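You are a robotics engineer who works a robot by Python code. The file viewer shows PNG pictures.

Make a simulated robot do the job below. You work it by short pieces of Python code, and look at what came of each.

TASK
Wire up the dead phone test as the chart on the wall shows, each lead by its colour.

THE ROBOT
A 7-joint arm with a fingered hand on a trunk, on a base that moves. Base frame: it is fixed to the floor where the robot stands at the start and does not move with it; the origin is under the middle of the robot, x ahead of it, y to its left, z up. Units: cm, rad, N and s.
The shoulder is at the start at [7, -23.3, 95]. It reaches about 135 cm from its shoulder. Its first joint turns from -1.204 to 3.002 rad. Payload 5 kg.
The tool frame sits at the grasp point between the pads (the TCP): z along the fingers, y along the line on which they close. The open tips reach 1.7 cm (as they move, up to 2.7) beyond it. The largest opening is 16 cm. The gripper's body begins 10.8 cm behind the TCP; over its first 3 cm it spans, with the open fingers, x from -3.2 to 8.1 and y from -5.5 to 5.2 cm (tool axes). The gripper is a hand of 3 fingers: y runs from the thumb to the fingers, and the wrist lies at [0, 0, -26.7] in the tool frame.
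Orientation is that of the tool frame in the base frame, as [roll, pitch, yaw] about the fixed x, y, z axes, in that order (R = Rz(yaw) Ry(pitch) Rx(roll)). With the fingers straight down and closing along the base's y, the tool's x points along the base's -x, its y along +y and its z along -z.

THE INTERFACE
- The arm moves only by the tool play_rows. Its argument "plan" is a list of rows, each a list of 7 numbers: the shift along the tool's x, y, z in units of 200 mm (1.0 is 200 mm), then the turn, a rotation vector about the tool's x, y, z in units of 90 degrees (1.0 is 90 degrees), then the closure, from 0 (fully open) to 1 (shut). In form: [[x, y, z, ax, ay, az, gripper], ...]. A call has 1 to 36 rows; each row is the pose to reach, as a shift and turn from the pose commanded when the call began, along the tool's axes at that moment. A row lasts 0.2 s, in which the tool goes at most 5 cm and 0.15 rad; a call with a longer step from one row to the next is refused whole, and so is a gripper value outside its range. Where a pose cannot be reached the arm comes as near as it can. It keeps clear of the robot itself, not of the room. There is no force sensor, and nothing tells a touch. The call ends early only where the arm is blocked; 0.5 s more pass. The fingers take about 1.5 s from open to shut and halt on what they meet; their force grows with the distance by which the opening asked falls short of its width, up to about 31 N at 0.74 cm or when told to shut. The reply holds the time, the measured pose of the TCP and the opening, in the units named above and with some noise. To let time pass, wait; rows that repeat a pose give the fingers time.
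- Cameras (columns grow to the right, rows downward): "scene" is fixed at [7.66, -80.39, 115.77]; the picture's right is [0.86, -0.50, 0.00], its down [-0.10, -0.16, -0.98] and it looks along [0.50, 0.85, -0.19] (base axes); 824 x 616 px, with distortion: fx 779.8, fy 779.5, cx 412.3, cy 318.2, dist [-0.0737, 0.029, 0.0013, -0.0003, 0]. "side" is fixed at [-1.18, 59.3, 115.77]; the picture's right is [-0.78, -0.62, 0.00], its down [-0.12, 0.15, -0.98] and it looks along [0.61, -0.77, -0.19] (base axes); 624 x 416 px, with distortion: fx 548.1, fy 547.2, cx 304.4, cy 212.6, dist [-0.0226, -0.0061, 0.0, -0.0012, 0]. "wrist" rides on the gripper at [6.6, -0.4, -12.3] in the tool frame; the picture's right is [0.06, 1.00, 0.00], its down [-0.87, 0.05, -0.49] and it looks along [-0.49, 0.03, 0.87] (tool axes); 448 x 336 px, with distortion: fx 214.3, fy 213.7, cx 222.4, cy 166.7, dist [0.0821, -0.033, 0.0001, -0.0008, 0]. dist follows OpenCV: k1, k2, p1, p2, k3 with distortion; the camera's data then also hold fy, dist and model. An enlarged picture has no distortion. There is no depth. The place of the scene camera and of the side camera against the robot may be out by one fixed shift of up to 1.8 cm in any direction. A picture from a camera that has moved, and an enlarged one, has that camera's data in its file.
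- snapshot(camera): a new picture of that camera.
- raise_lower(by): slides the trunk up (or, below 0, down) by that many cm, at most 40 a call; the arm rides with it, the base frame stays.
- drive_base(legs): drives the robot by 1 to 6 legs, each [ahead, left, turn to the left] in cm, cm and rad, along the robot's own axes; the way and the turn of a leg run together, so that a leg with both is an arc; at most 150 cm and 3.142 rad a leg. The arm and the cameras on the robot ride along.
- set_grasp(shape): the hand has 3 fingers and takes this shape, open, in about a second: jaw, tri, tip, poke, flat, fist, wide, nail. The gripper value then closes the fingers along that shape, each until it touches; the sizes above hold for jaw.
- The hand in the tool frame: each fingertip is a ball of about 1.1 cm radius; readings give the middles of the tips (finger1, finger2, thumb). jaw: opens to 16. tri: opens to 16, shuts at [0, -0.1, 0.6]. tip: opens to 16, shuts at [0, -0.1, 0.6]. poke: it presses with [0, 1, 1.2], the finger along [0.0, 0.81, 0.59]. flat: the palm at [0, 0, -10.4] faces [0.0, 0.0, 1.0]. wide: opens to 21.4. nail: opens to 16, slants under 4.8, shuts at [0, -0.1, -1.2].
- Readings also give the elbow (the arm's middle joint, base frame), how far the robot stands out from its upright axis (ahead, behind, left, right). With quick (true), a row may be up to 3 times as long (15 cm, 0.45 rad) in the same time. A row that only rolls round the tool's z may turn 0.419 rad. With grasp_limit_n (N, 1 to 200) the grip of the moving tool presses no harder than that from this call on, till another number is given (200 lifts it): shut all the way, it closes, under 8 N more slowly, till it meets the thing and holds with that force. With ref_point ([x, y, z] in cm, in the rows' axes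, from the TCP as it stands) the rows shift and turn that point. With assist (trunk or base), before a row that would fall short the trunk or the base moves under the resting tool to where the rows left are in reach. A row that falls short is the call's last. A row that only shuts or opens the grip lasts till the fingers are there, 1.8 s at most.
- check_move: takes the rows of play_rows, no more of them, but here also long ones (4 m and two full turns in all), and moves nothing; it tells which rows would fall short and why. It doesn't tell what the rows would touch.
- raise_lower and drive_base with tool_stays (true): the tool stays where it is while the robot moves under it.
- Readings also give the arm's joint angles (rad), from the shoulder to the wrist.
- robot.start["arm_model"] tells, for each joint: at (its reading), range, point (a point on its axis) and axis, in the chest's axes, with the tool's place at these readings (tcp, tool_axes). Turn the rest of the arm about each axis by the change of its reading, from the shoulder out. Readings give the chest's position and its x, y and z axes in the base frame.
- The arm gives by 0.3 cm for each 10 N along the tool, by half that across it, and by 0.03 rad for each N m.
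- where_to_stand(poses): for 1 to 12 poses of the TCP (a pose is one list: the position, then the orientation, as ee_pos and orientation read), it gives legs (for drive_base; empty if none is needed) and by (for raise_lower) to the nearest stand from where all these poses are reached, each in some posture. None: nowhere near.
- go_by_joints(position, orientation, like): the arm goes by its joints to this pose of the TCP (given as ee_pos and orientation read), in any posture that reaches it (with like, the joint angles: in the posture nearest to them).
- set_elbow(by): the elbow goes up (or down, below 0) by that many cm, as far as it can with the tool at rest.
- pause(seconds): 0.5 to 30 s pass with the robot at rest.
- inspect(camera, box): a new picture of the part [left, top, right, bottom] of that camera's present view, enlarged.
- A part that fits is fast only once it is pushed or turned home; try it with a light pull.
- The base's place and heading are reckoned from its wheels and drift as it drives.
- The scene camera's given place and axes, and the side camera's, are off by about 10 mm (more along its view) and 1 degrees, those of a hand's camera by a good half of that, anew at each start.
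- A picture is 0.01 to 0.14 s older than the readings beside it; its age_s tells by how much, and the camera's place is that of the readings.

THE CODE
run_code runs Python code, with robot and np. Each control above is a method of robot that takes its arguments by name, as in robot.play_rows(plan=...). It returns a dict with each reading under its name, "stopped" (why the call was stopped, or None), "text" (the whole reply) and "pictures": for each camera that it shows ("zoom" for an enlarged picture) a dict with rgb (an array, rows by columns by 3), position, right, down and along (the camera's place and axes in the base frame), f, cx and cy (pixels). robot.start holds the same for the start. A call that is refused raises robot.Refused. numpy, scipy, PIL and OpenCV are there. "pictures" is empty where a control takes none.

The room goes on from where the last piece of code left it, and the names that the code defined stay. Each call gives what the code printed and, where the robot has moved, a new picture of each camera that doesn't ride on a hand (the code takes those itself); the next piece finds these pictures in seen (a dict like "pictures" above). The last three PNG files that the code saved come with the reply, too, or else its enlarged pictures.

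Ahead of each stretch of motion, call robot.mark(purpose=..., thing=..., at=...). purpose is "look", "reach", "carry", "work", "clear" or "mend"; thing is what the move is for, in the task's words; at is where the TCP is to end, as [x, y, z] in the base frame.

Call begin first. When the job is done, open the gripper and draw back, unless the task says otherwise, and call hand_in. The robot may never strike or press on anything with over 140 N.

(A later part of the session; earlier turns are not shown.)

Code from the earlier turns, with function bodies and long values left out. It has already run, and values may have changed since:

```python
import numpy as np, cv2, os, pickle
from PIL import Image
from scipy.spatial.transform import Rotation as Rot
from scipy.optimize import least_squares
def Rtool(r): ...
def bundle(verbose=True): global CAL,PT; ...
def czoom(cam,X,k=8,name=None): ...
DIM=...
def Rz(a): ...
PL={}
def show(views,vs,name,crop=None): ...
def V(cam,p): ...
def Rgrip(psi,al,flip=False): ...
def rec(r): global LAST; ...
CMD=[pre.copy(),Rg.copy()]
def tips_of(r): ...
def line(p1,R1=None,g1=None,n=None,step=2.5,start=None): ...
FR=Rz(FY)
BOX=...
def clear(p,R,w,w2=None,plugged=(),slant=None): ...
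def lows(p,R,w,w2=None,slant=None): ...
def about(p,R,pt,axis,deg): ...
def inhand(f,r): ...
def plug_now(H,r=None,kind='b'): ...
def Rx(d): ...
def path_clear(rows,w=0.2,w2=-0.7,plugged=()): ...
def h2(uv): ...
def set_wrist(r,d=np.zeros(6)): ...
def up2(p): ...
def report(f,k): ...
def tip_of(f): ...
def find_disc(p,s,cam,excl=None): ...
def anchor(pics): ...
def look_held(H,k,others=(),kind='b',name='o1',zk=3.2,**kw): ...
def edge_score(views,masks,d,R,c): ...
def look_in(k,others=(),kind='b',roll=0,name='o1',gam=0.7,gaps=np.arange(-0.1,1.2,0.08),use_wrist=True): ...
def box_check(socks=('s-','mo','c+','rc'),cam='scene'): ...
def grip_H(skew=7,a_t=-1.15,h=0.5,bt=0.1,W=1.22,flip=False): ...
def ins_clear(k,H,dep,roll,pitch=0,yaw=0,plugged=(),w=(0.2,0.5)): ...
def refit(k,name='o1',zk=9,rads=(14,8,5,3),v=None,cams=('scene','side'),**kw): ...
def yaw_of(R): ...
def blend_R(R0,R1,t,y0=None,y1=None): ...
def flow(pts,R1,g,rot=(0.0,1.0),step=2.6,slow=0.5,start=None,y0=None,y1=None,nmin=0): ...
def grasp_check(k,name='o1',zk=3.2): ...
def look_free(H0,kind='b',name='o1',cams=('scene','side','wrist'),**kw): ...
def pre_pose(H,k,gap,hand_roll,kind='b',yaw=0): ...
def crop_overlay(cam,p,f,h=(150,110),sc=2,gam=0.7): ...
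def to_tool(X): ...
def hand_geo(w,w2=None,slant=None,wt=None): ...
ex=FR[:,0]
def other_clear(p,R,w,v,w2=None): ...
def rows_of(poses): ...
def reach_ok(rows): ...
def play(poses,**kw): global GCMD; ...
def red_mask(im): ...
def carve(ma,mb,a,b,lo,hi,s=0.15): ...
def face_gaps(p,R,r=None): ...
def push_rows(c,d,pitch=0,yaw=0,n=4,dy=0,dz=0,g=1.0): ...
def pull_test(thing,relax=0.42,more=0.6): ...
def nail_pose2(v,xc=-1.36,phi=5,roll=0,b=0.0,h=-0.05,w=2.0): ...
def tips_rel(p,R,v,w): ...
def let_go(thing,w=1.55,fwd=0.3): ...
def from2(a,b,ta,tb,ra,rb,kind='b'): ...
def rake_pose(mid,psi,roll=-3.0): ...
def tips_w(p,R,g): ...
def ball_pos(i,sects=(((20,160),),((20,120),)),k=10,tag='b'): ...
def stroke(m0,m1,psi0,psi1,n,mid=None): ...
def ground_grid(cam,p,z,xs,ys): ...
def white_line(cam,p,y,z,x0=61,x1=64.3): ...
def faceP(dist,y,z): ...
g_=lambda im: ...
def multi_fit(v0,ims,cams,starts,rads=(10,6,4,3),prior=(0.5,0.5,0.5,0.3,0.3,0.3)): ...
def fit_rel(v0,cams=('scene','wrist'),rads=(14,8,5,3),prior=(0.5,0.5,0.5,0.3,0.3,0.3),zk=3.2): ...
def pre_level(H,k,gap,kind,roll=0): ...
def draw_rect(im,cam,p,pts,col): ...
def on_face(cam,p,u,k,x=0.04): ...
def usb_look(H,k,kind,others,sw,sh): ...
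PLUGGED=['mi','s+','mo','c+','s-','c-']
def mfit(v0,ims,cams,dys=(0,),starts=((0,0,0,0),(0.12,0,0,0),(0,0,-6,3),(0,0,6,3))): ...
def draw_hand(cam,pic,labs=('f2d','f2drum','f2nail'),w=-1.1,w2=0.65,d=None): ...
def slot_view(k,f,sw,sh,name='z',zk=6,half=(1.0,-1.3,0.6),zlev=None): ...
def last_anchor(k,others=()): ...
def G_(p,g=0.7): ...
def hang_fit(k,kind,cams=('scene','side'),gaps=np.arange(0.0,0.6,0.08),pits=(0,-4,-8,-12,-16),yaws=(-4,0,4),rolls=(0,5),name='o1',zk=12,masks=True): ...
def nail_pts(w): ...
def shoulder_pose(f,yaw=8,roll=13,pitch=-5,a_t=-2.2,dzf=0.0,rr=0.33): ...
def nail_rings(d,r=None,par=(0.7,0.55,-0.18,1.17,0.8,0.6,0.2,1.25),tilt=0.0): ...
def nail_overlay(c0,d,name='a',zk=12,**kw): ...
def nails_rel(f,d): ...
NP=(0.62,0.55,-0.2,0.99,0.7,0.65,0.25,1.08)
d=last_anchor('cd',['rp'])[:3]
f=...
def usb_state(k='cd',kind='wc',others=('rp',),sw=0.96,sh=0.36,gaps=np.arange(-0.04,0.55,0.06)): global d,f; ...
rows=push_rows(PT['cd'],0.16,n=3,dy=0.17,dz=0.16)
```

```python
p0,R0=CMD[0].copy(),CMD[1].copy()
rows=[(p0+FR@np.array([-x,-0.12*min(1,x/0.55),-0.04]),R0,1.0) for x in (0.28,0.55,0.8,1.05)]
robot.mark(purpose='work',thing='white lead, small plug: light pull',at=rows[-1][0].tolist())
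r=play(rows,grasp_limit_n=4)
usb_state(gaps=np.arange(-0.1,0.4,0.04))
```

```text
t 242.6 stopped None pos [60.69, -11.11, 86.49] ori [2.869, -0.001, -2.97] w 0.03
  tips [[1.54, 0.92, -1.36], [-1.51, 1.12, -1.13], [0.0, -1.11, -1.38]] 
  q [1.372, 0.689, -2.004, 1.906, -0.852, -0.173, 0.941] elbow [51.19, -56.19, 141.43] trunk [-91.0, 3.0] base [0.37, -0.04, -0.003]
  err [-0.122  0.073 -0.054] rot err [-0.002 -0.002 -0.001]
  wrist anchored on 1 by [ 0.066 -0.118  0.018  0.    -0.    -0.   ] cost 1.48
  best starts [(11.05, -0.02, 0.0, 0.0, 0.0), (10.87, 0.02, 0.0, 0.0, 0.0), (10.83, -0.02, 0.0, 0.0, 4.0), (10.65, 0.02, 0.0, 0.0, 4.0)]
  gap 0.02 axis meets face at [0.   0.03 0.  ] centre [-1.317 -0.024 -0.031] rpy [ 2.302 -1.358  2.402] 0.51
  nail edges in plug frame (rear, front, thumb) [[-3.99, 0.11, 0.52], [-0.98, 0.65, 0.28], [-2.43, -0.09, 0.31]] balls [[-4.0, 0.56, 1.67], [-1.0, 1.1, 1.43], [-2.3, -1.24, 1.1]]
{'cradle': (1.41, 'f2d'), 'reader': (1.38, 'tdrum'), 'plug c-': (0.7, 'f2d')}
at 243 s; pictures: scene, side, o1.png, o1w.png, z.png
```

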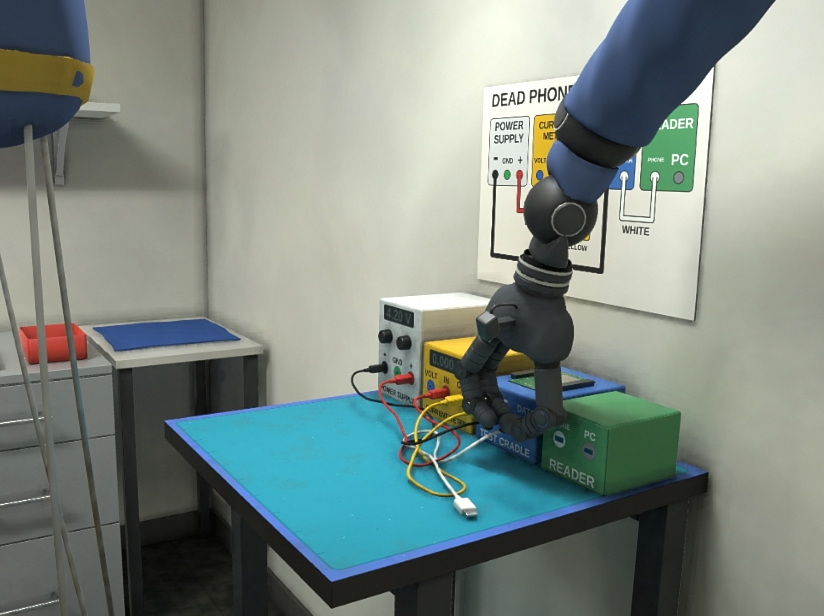

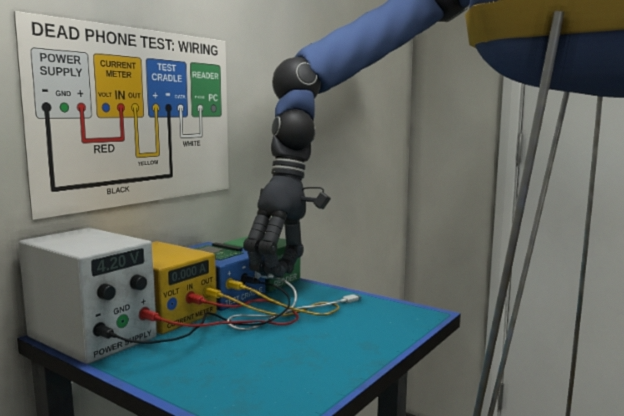

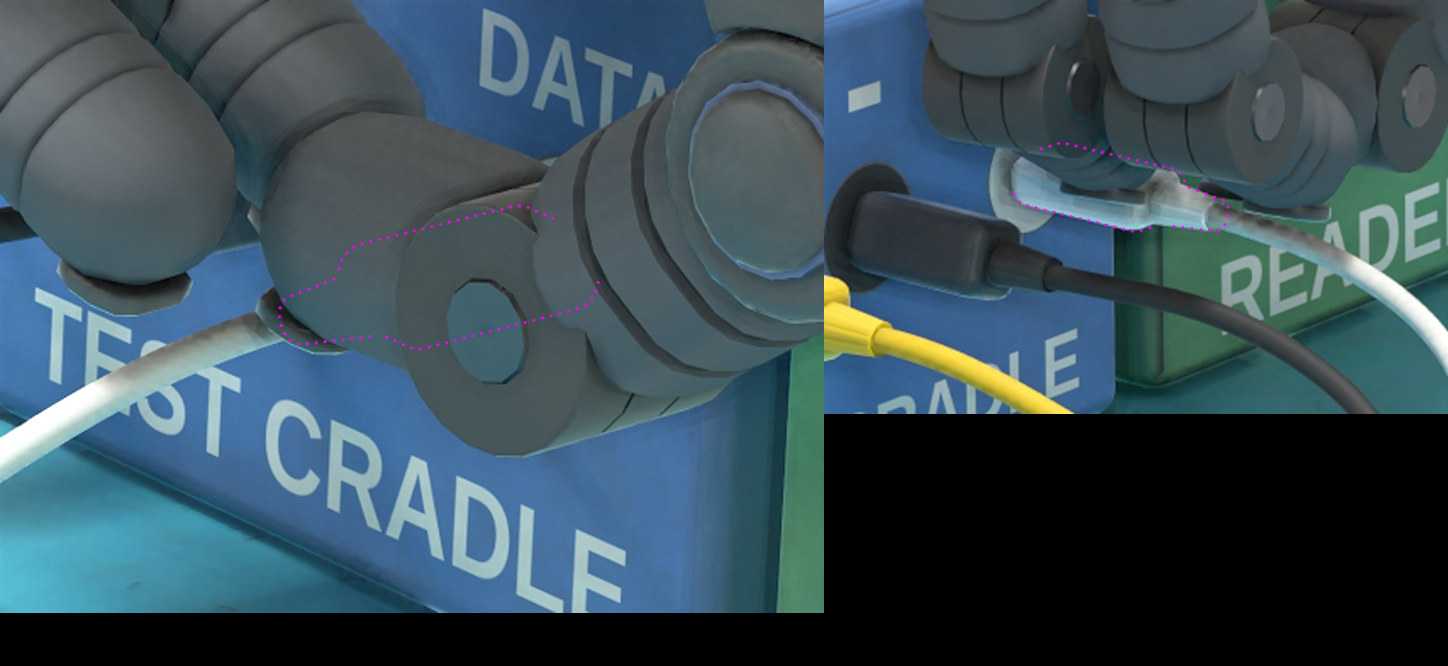

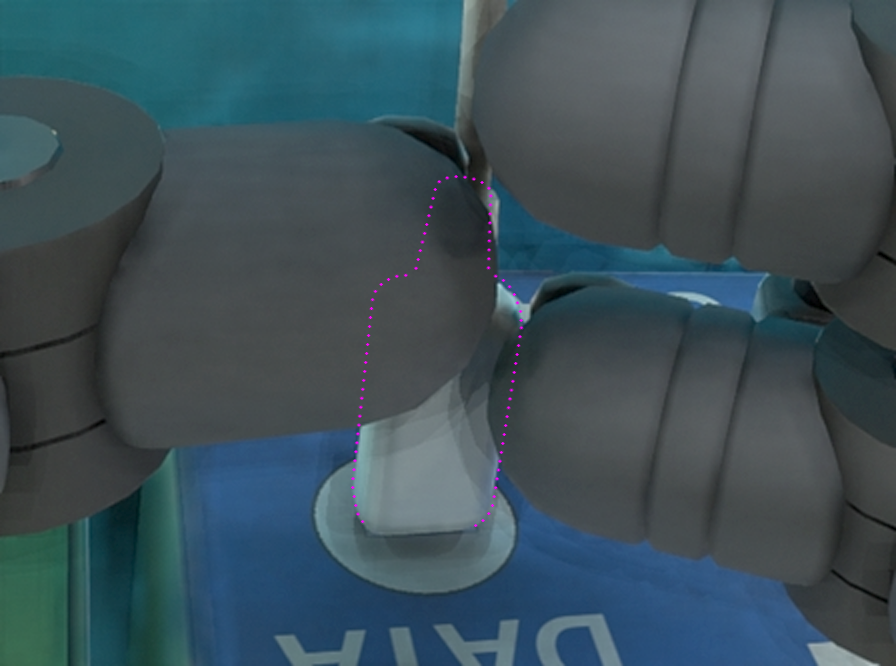

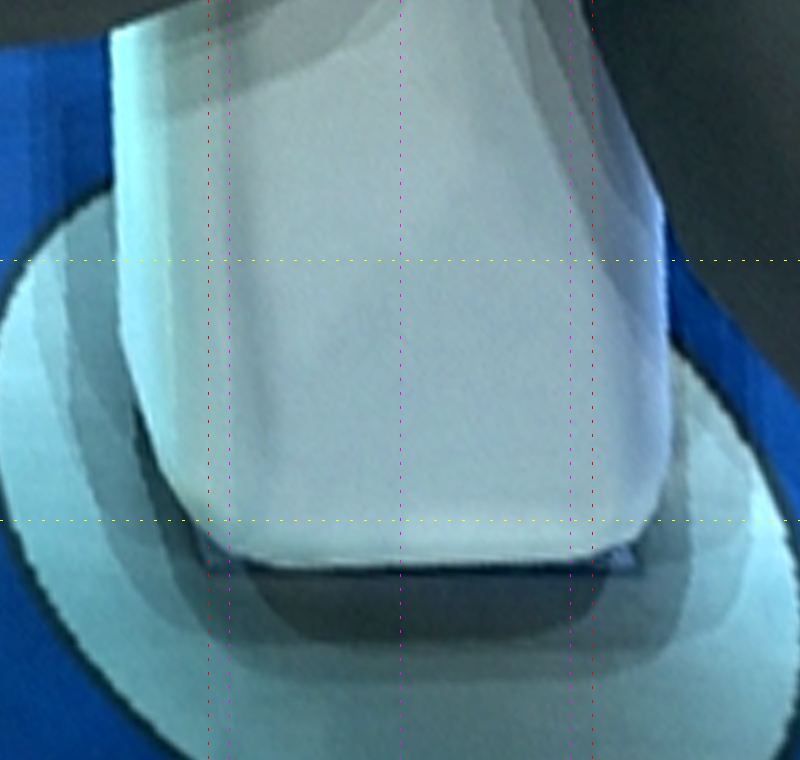

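```python
print(BOX)
a=czoom('scene',np.array([53,-14,83]),3.2);b=czoom('side',np.array([53,-14,83]),3.2)
Image.fromarray(np.hstack([G_(a,0.85),np.pad(G_(b,0.85),((0,a['rgb'].shape[0]-b['rgb'].shape[0]),(0,0),(0,0)))])).save('a.png')
v=refit('wa','o1',prior=(1,1,0.1,0.03,0.05,0.3));print(v)
```

```text
{'supply': (np.float64(6.812405150793196), np.float64(18.412405150793195), 10.4), 'meter': (np.float64(-5.8), np.float64(5.8), 5.9), 'cradle': (np.float64(-18.391295906425075), np.float64(-6.791295906425076), 3.45), 'reader': (np.float64(-29.694020264573524), np.float64(-19.494020264573525), 3.45)}
wa [ 50.114 -19.716  82.489] moved [-0.136  0.09  -0.008] rpy [   0.028   -0.637 -105.825] 0.52
{'c': array([ 50.114, -19.716,  82.489]), 'R': array([[-0.273,  0.962,  0.003],
       [-0.962, -0.273,  0.011],
       [ 0.011,  0.   ,  1.   ]]), 'yaw': np.float64(-1.8469970628660481), 'kind': 'wa', 'd': {'L': 2.6, 'W': 1.68, 'H': 0.9, 'pl': 0.95, 'pw': 1.22, 'ph': 0.44, 'rl': 1.02, 'r': 0.28, 'r0': 0.36}, 'med': np.float64(0.5230915493676491), 'n': 266}
at 243 s; pictures: a.png, o1.png
```

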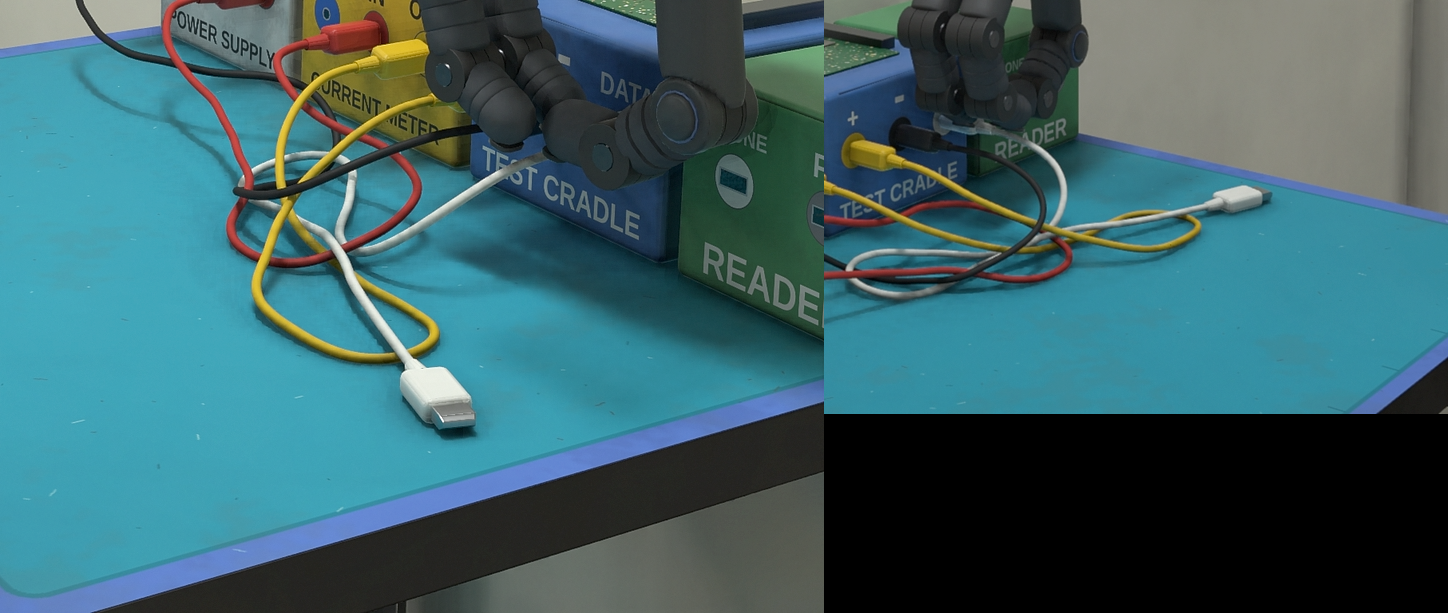

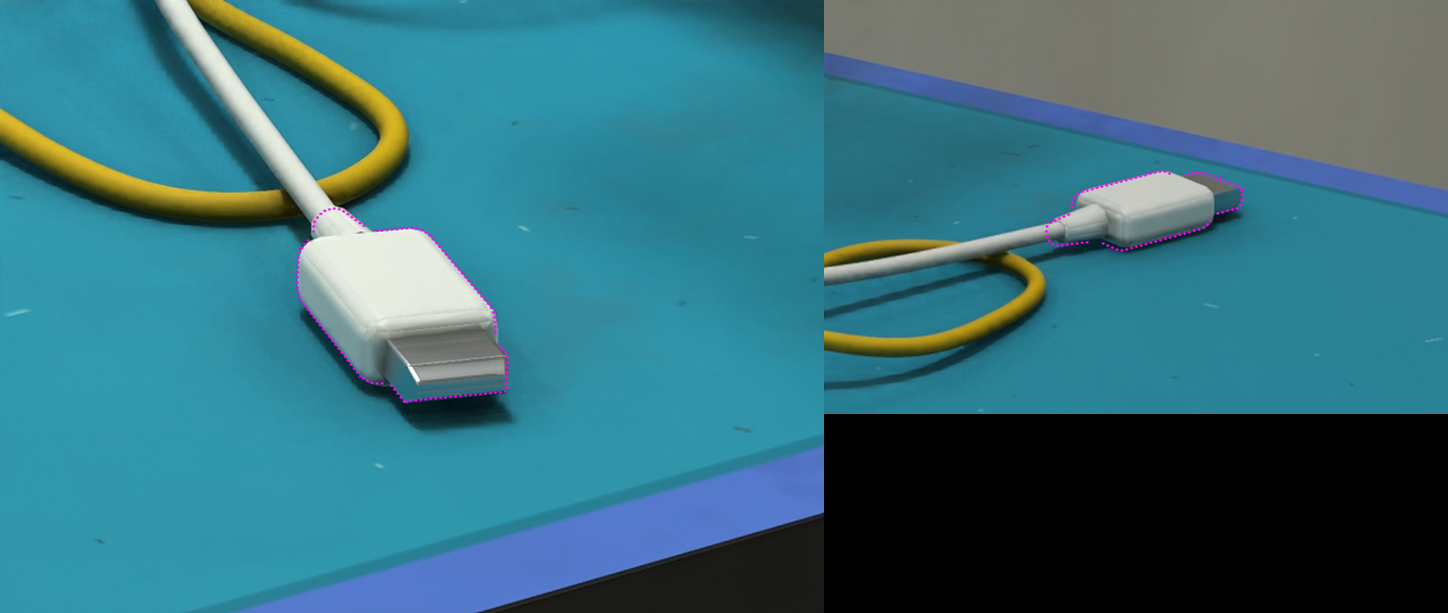

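```python
v=PL['wa']
def plugmap(v,z=82.25,S=60,xr=(-7,4),yr=(-6,6),cam='scene',zk=5):
    p=czoom(cam,v['c']-v['R'][:,0]*1.5,zk);prj,_=V(cam,p)
    xs=np.arange(xr[0],xr[1],1/S);ys=np.arange(yr[0],yr[1],1/S);Y,X=np.meshgrid(ys,xs)
    P=v['c']+np.c_[X.ravel(),Y.ravel(),np.zeros(X.size)]@Rz(v['yaw']).T;P[:,2]=z;u=prj(P).astype(np.float32).reshape(X.shape+(2,))
    im=cv2.remap(p['rgb'],u[...,0],u[...,1],cv2.INTER_CUBIC)
    for x in range(xr[0],xr[1]):
        cv2.putText(im,str(x),(2,int((x-xr[0])*S)+4),0,0.4,(255,255,255),1)
        for y in range(yr[0],yr[1]): cv2.circle(im,(int((y-yr[0])*S),int((x-xr[0])*S)),1,(255,255,255),-1)
    for y in range(yr[0],yr[1]): cv2.putText(im,str(y),(int((y-yr[0])*S)-4,im.shape[0]-4),0,0.4,(255,255,255),1)
    return im
Image.fromarray(plugmap(v)).save('a.png')
a=czoom('scene',v['c']+v['R'][:,0]*1.8,20);b=czoom('scene',PT['rp'],20)
Image.fromarray(np.hstack([a['rgb'],G_(b)])).save('b.png')
```

```text
at 243 s; pictures: a.png, b.png
```

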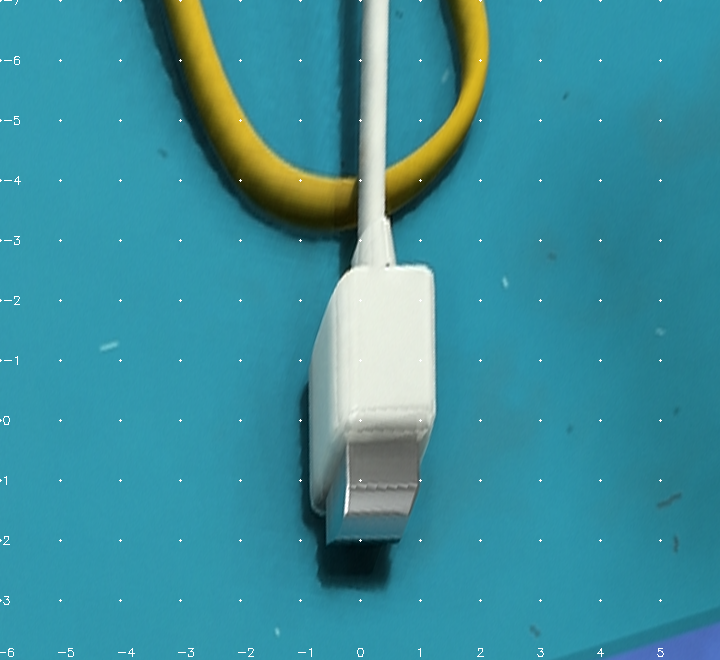

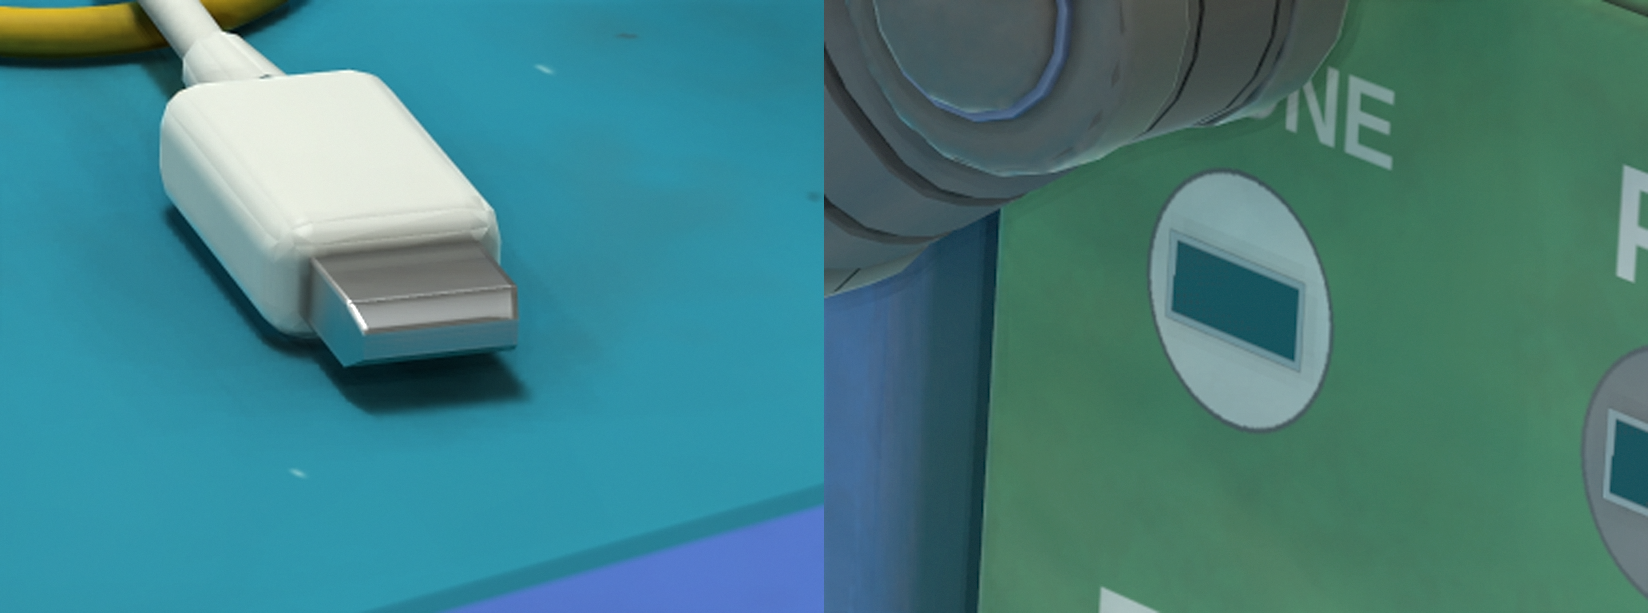

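```python
PLUGGED=['mi','s+','mo','c+','s-','c-','cd']
def flat_pose(v,phi=5,roll=2.5,a_t=-1.45,zn=0.1):
    W=DIM[v['kind']]['W'];R=Rz(v['yaw']+np.radians(phi))@Rx(roll)@Rgrip(0,0);Rp=Rz(v['yaw'])
    def pts(x): return [(R@q+x[:3]-v['c'])@Rp for q in(np.array([-1.5,0.35+x[3]/2,-0.13]),np.array([0,-0.3-x[3]/2,-0.2]))]
    def res(x): A,B=pts(x);return [A[1]-W/2,B[1]+W/2,B[0]-a_t,(A[2]+B[2])/2-zn]
    x=least_squares(res,np.r_[v['c'],0.8]).x;print('  w',round(x[3],2),[q.round(2) for q in pts(x)]);return x[:3],R
v=PL['wa'];pg,Rg=flat_pose(v);print(pg,np.degrees(Rot.from_matrix(Rg).as_euler('xyz')),lows(pg,Rg,2.3),other_clear(pg,Rg,2.3,v))
GA=1-2.3/16
p0,R0=CMD[0].copy(),CMD[1].copy();up=-R0[:,2]
r1=[(p0+up*0.1,R0,1-1.3/16),(p0+up*0.8-ex*0.1,R0,1-1.4/16),(p0+up*1.7-ex*0.5,R0,1-1.6/16)]
ph=pg+np.array([0,0,1.5])
pts=[r1[-1][0]+np.array([-1.8,-0.4,1.6]),np.array([53.0,-15.0,90.5]),ph+np.array([0,0,3.0]),ph]
r2=flow(pts,Rg,GA,rot=(0.06,0.88),start=(r1[-1][0],R0),step=2.2)
print(len(r2),path_clear(r1,1.3,1.3,PLUGGED),path_clear(r2,2.3,2.3,PLUGGED)[0],reach_ok(r1+r2))
print([ (p.round(1).tolist(),round(float(np.degrees(Rot.from_matrix(R).as_euler('xyz'))[2]))) for p,R,g in r2])
```

```text
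w 0.9 [array([-0.09,  0.84,  0.1 ]), array([-1.45, -0.84,  0.1 ])]
[ 50.447 -18.234  82.423] [177.5     0.     79.175] [('tnail', 0.23), ('f1nail', 0.34), ('f2nail', 0.34), ('td', 0.42), ('f1d', 0.59), ('f2d', 0.59), ('tm', 0.89)] {'body': (0.61, 'f2d'), 'relief': (1.12, 'f1nail'), 'cable': (1.11, 'f1d'), 'pin': (1.32, 'f2d')}
20 ({'cradle': (1.41, 'f2d'), 'reader': (1.26, 'tdrum'), 'plug c-': (0.68, 'f2d'), 'plug cd': (0.46, 'f2d')}, np.float64(0.9702855369914095), np.float64(0.0)) {} True
[([60.2, -11.7, 88.3], -170), ([59.9, -11.8, 88.6], -174), ([59.5, -11.9, 88.9], -179), ([58.9, -12.1, 89.2], 175), ([58.2, -12.4, 89.4], 168), ([57.4, -12.8, 89.6], 161), ([56.5, -13.3, 89.8], 154), ([55.6, -13.8, 89.8], 146), ([54.7, -14.4, 89.7], 138), ([53.8, -15.0, 89.4], 130), ([53.0, -15.7, 89.1], 122), ([52.3, -16.3, 88.6], 114), ([51.7, -16.9, 88.0], 106), ([51.2, -17.4, 87.3], 99), ([50.9, -17.8, 86.5], 93), ([50.6, -18.0, 85.8], 87), ([50.5, -18.1, 85.1], 82), ([50.5, -18.2, 84.6], 79), ([50.4, -18.2, 84.2], 79), ([50.4, -18.2, 83.9], 79)]
at 243 s; pictures: scene, side
```

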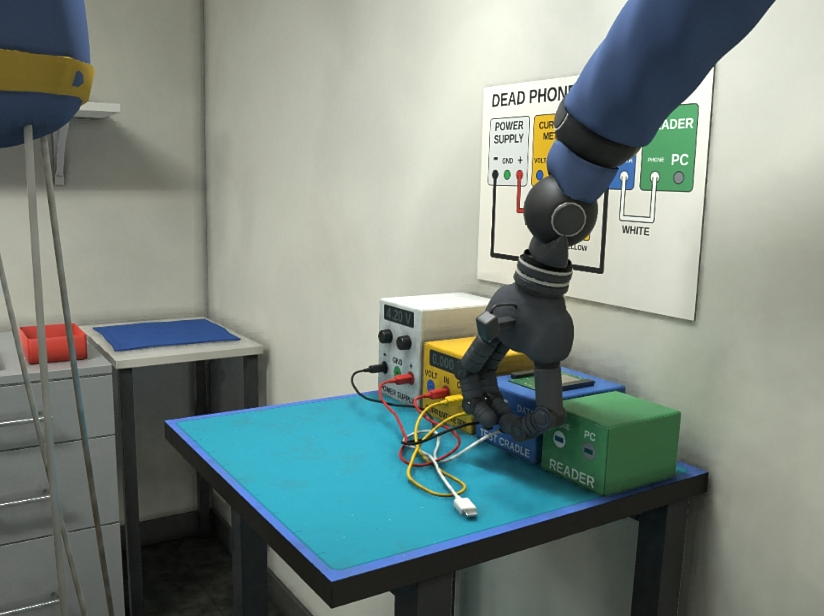

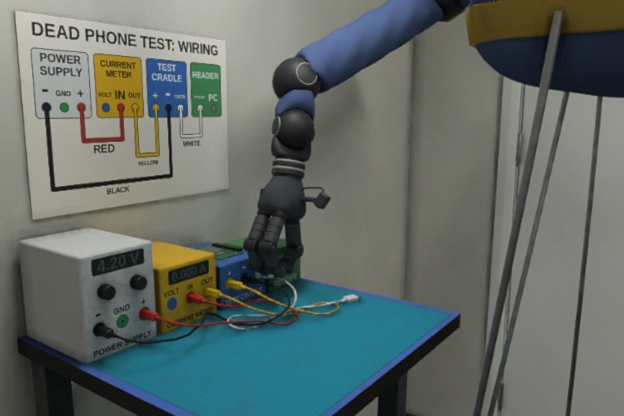

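```python
robot.mark(purpose='clear',thing='white lead, small plug',at=r1[-1][0].tolist())
r=play(r1,grasp_limit_n=6)
robot.mark(purpose='reach',thing='white lead, large plug',at=pg.tolist())
r=play(r2,grasp_limit_n=8)
fc=look_in('cd',(),'wc',use_wrist=False,name='a',gaps=np.arange(-0.1,0.5,0.04))
f,Tf=grasp_check('wa')
```

```text
t 244.3 stopped None pos [60.39, -11.51, 88.3] ori [2.869, 0.0, -2.97] w 1.63
  tips [[1.52, 1.99, -1.17], [-1.52, 1.91, -1.16], [0.06, -2.05, -1.37]] 
  q [1.389, 0.707, -1.995, 1.937, -0.873, -0.171, 0.956] elbow [51.13, -57.05, 142.48] trunk [-91.0, 3.0] base [0.36, -0.04, -0.003]
  err [-0.006  0.145  0.119] rot err [-0.002 -0.003 -0.001]
t 249.1 stopped None pos [50.4, -18.12, 83.88] ori [3.099, 0.002, 1.382] w 2.17
  tips [[1.5, 2.19, -1.18], [-1.49, 2.21, -1.22], [0.03, -2.33, -1.41]] 
  q [0.927, 0.757, -1.536, 2.077, -1.421, -0.653, 3.023] elbow [41.73, -59.22, 125.78] trunk [-91.0, 3.0] base [0.36, -0.04, -0.003]
  err [-0.047  0.114 -0.043] rot err [-0.002  0.001  0.   ]
  best starts [(np.float64(13.4), np.float64(-0.02), 0, 2), (np.float64(13.4), np.float64(0.06), 0, 0), (np.float64(13.4), np.float64(-0.02), 0, 0), (np.float64(13.4), np.float64(0.02), 0, 0)]
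  gap between body and face -0.01 centre [-1.288 -0.041 -0.016] rpy [ 2.79  -0.319  1.334] 0.35
  seen from wrist: shift [0.012 0.067 0.   ] dyaw 1.0 med 0.98
  shut tips in plug frame [[-3.25, 1.38, 2.61], [-0.25, 1.59, 2.62], [-1.5, -2.09, 2.61]] open [[-3.28, 1.83, 2.66], [-0.3, 2.06, 2.71], [-1.49, -2.58, 2.7]]
at 249 s; pictures: scene, side, a.png, o1.png
```

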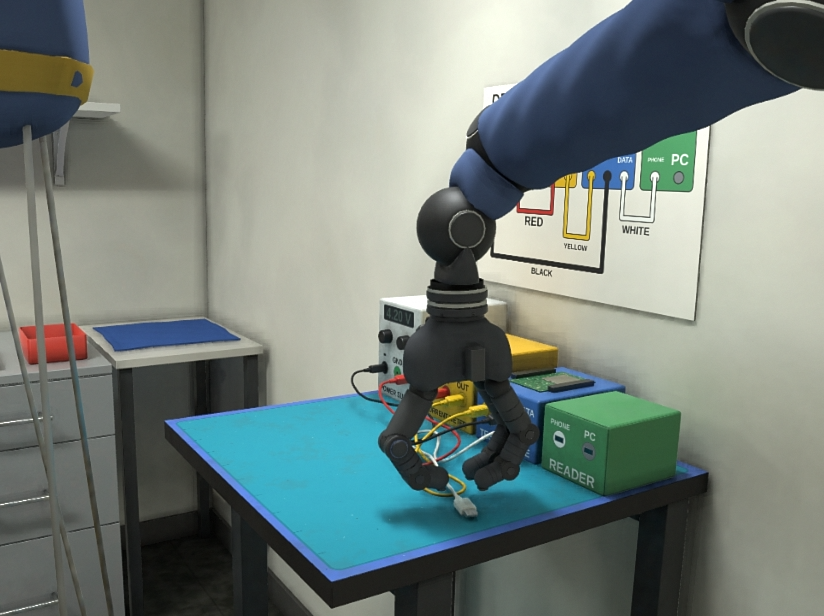

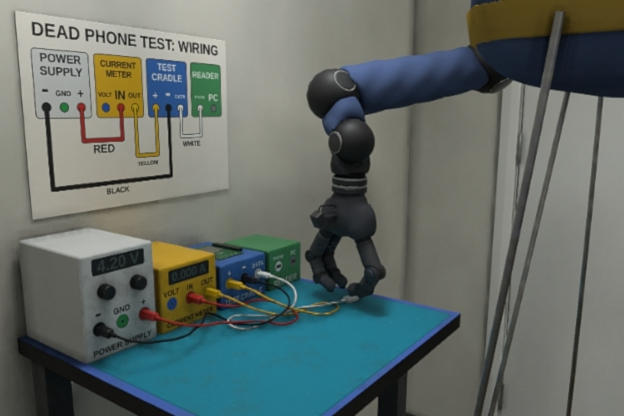

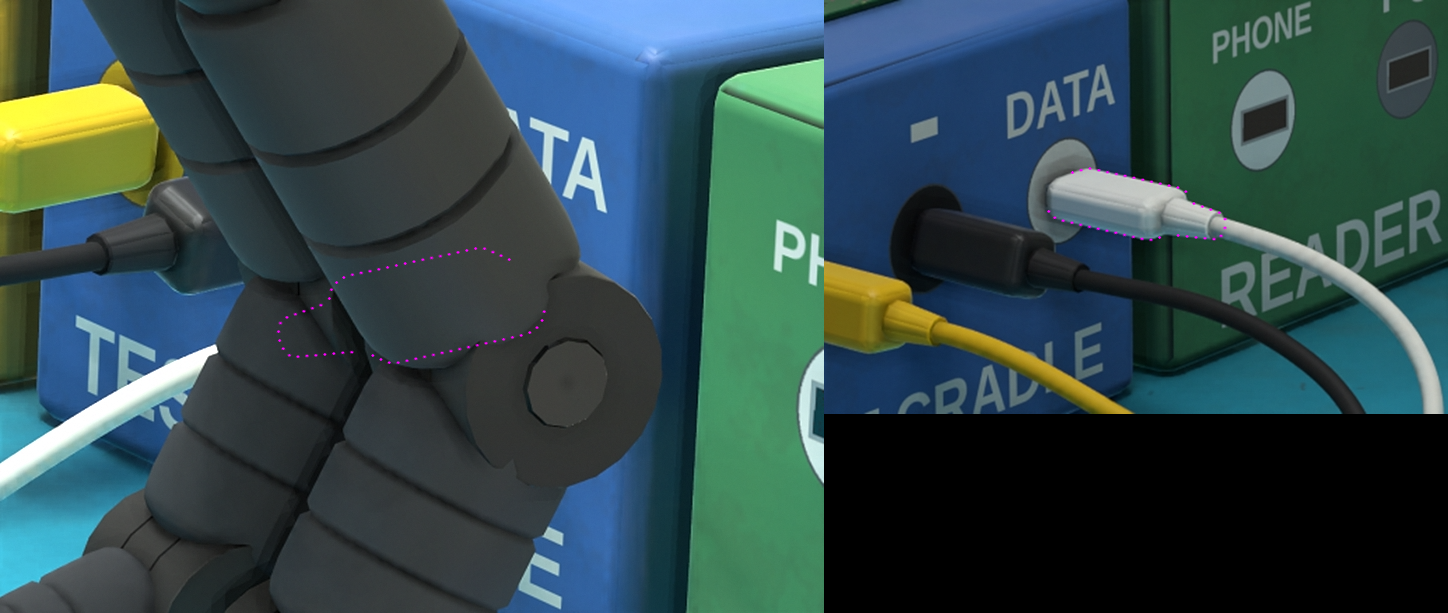

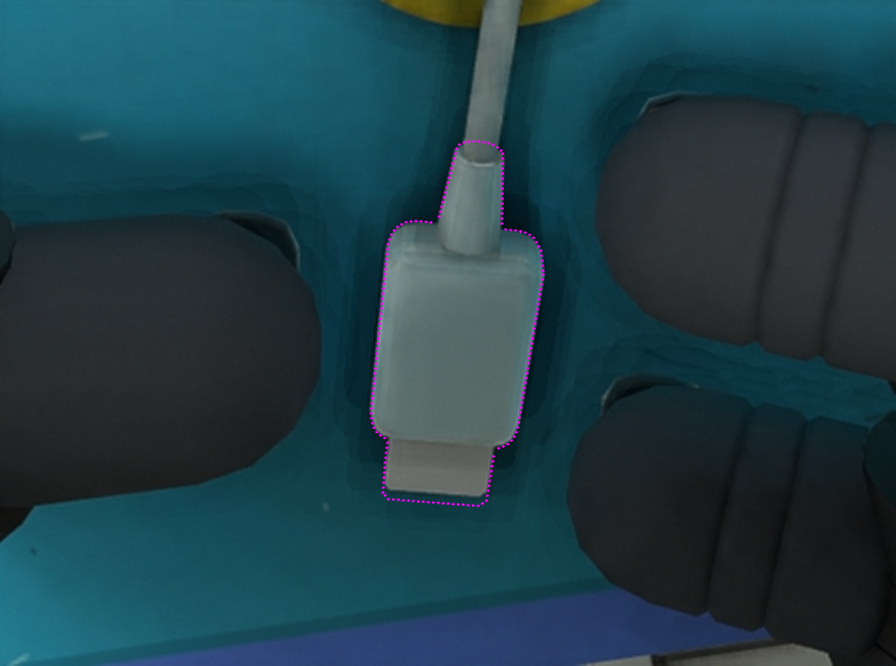

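```python
PL['wa'].update(c=f['c'],R=Rz(f['yaw']),yaw=f['yaw'])
v=PL['wa'];pg,Rg=flat_pose(v)
off=np.array(LAST['ee_pos'])-CMD[0]
p=pg-np.array([off[0]*0.6,off[1]*0.6,-0.06]);print(p-CMD[0])
robot.mark(purpose='reach',thing='white lead, large plug',at=p.tolist())
r=play(line(p,Rg,n=3),grasp_limit_n=8)
f,Tf=grasp_check('wa')
def nails_flat(f,d=np.zeros(3)):
    T=np.array(LAST['fingertips'],float);N=T+np.array([[0,-0.75,0.99],[0,-0.75,0.99],[0,0.9,1.08]]);X=N@Rtool(LAST).T+np.array(LAST['ee_pos'])+d
    print('  nail edges in plug frame (rear, front, thumb)',((X-f['c'])@f['R']).round(2).tolist())
nails_flat(f)
nail_overlay(v['c']-v['R'][:,0]*0.8,np.zeros(3),zk=11,par=NP)
```

```text
w 0.9 [array([-0.09,  0.84,  0.1 ]), array([-1.45, -0.84,  0.1 ])]
[ 0.065 -0.093 -1.44 ]
t 250.1 stopped None pos [50.5, -18.24, 82.33] ori [3.098, 0.003, 1.401] w 2.17
  tips [[1.5, 2.19, -1.18], [-1.49, 2.21, -1.22], [0.03, -2.33, -1.41]] 
  q [0.991, 0.752, -1.653, 2.053, -1.318, -0.641, 2.979] elbow [43.54, -58.97, 128.05] trunk [-91.0, 3.0] base [0.36, -0.04, -0.003]
  err [-0.012  0.087 -0.153] rot err [-0.003  0.001  0.002]
  seen from wrist: shift [ 0.006 -0.038  0.   ] dyaw 0.1 med 0.94
  shut tips in plug frame [[-3.19, 1.52, 1.06], [-0.2, 1.78, 1.07], [-1.38, -1.92, 1.06]] open [[-3.23, 1.96, 1.11], [-0.25, 2.25, 1.16], [-1.37, -2.41, 1.15]]
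  nail edges in plug frame (rear, front, thumb) [[-3.17, 1.26, 0.09], [-0.19, 1.54, 0.14], [-1.45, -1.47, 0.11]]
at 250 s; pictures: scene, side, o1.png, a.png, aw.png
```

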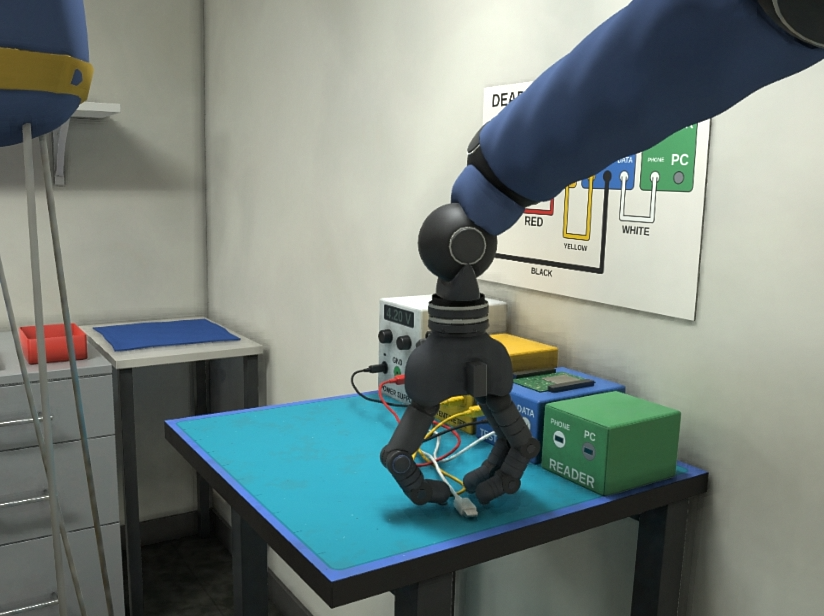

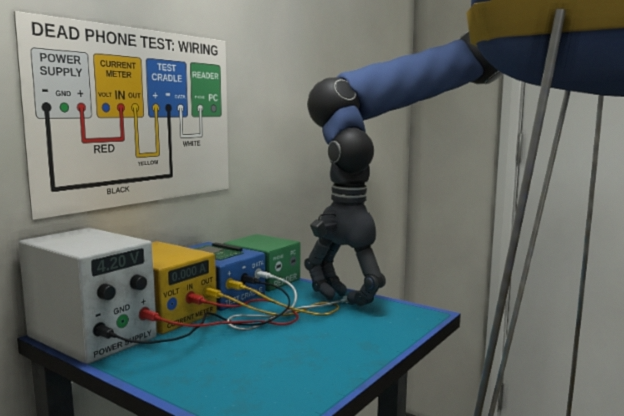

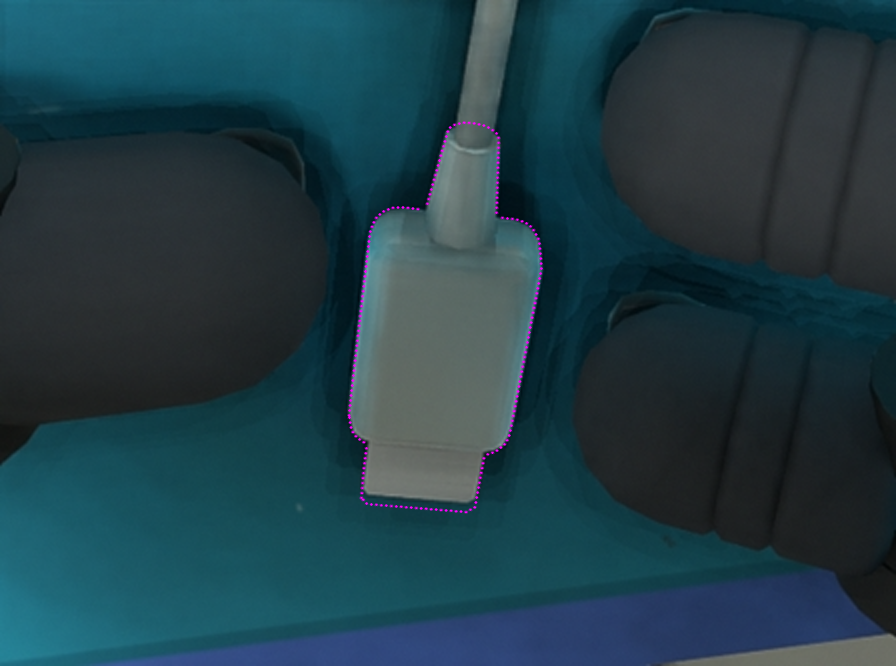

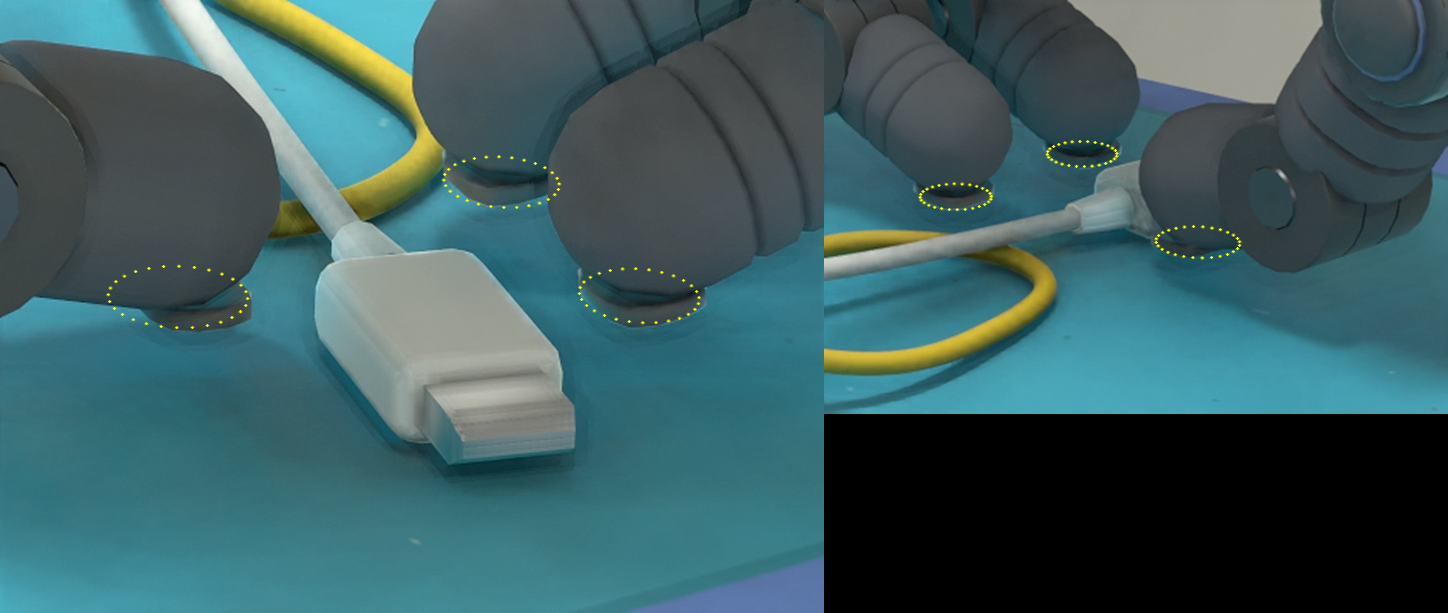

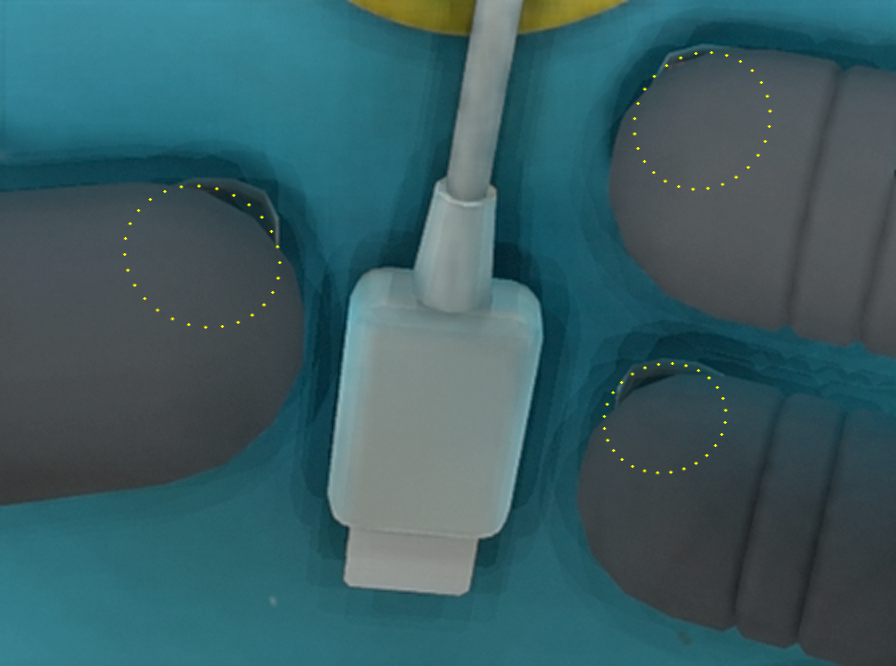

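```python
PL['wa'].update(c=f['c'],R=Rz(f['yaw']),yaw=f['yaw']);H0=inhand(PL['wa'],LAST)
p0=CMD[0].copy();p=p0+np.array([0,0,1.6])
r=play([(p0,CMD[1],1.0)],grasp_limit_n=8)
robot.mark(purpose='carry',thing='white lead, large plug',at=p.tolist())
r=play(line(p,n=3),grasp_limit_n=8)
set_wrist(LAST)
v0=plug_now(H0,kind='wa')
cams=('scene','wrist');ims=[czoom('scene',v0['c'],10),up2(czoom('wrist',v0['c'],3.2))]
f,views=mfit(v0,ims,cams,dys=(-0.12,0.12),starts=((0,0,0,0),(0,-0.1,-6,3),(0.1,-0.1,0,5),(0,-0.1,6,3)))
Hn=inhand(f,LAST);print(Hn[0],np.degrees(Rot.from_matrix(f['R']).as_euler('xyz')));print(((tips_of(LAST)-f['c'])@f['R']).round(2));nails_flat(f)
show(views,[f],'o1')
b=czoom('side',f['c'],8);Image.fromarray(b['rgb']).save('b.png')
for gap in (0.55,-0.4):
    p,R=pre_level(Hn,'rp',gap,'wa');print(gap,np.degrees(Rot.from_matrix(R).as_euler('xyz')).round(1),clear(p,R,0,0.9,PLUGGED))
```

```text
t 251.4 stopped None pos [50.45, -18.24, 82.29] ori [3.1, 0.001, 1.402] w 0.64
  tips [[1.44, 0.89, -1.19], [-1.47, 1.5, -1.21], [0.02, -1.66, -1.3]] 
  q [0.991, 0.754, -1.651, 2.054, -1.318, -0.639, 2.979] elbow [43.23, -58.98, 127.87] trunk [-91.0, 3.0] base [0.36, -0.04, -0.003]
  err [-0.062  0.087 -0.193] rot err [-0.001  0.002  0.003]
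t 252.4 stopped None pos [50.63, -18.15, 83.93] ori [3.098, -0.001, 1.402] w 0.41
  tips [[1.51, 0.69, -1.41], [-1.51, 1.63, -0.97], [-0.06, -1.59, -1.33]] 
  q [1.059, 0.754, -1.712, 2.082, -1.304, -0.611, 3.019] elbow [44.84, -59.11, 130.23] trunk [-91.0, 3.0] base [0.36, -0.04, -0.003]
  err [ 0.118  0.177 -0.153] rot err [ 0.001 -0.     0.003]
9.1 [ 50.22 -19.64  83.88] [  -6.2    4.4 -103.3] 0.56
8.5 [ 50.23 -19.51  83.92] [  -6.5    1.9 -105.5] 0.56
8.5 [ 50.23 -19.51  83.92] [  -6.3    2.  -105.5] 0.54
7.2 [ 50.12 -19.67  84.06] [   4.9    0.7 -105.7] 1.08
7.3 [ 50.35 -19.67  83.92] [  -5.6    6.  -101.8] 0.5
7.2 [ 50.35 -19.67  83.93] [  -5.3    6.2 -101.6] 0.46
6.0 [ 50.4  -19.55  83.95] [  -5.5    3.4 -102.8] 0.48
6.0 [ 50.39 -19.66  84.04] [  -5.7    0.3 -103.3] 0.59
[-1.539 -0.153  0.044] [  -6.177    4.444 -103.3  ]
[[-3.2   0.45  1.3 ]
 [-0.22  1.61  1.26]
 [-1.48 -1.71  1.02]]
  nail edges in plug frame (rear, front, thumb) [[-3.07, -0.14, 0.22], [-0.1, 1.01, 0.17], [-1.46, -0.65, 0.09]]
0.55 [ 171.6    4.7 -174.7] {'plug cd': (1.35, 'f2drum')}
-0.4 [ 171.6    4.7 -174.7] {'cradle': (1.11, 'f2drum'), 'reader': (1.08, 'f2d'), 'plug cd': (1.27, 'f2m')}
at 252 s; pictures: scene, side, o1.png, b.png
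```

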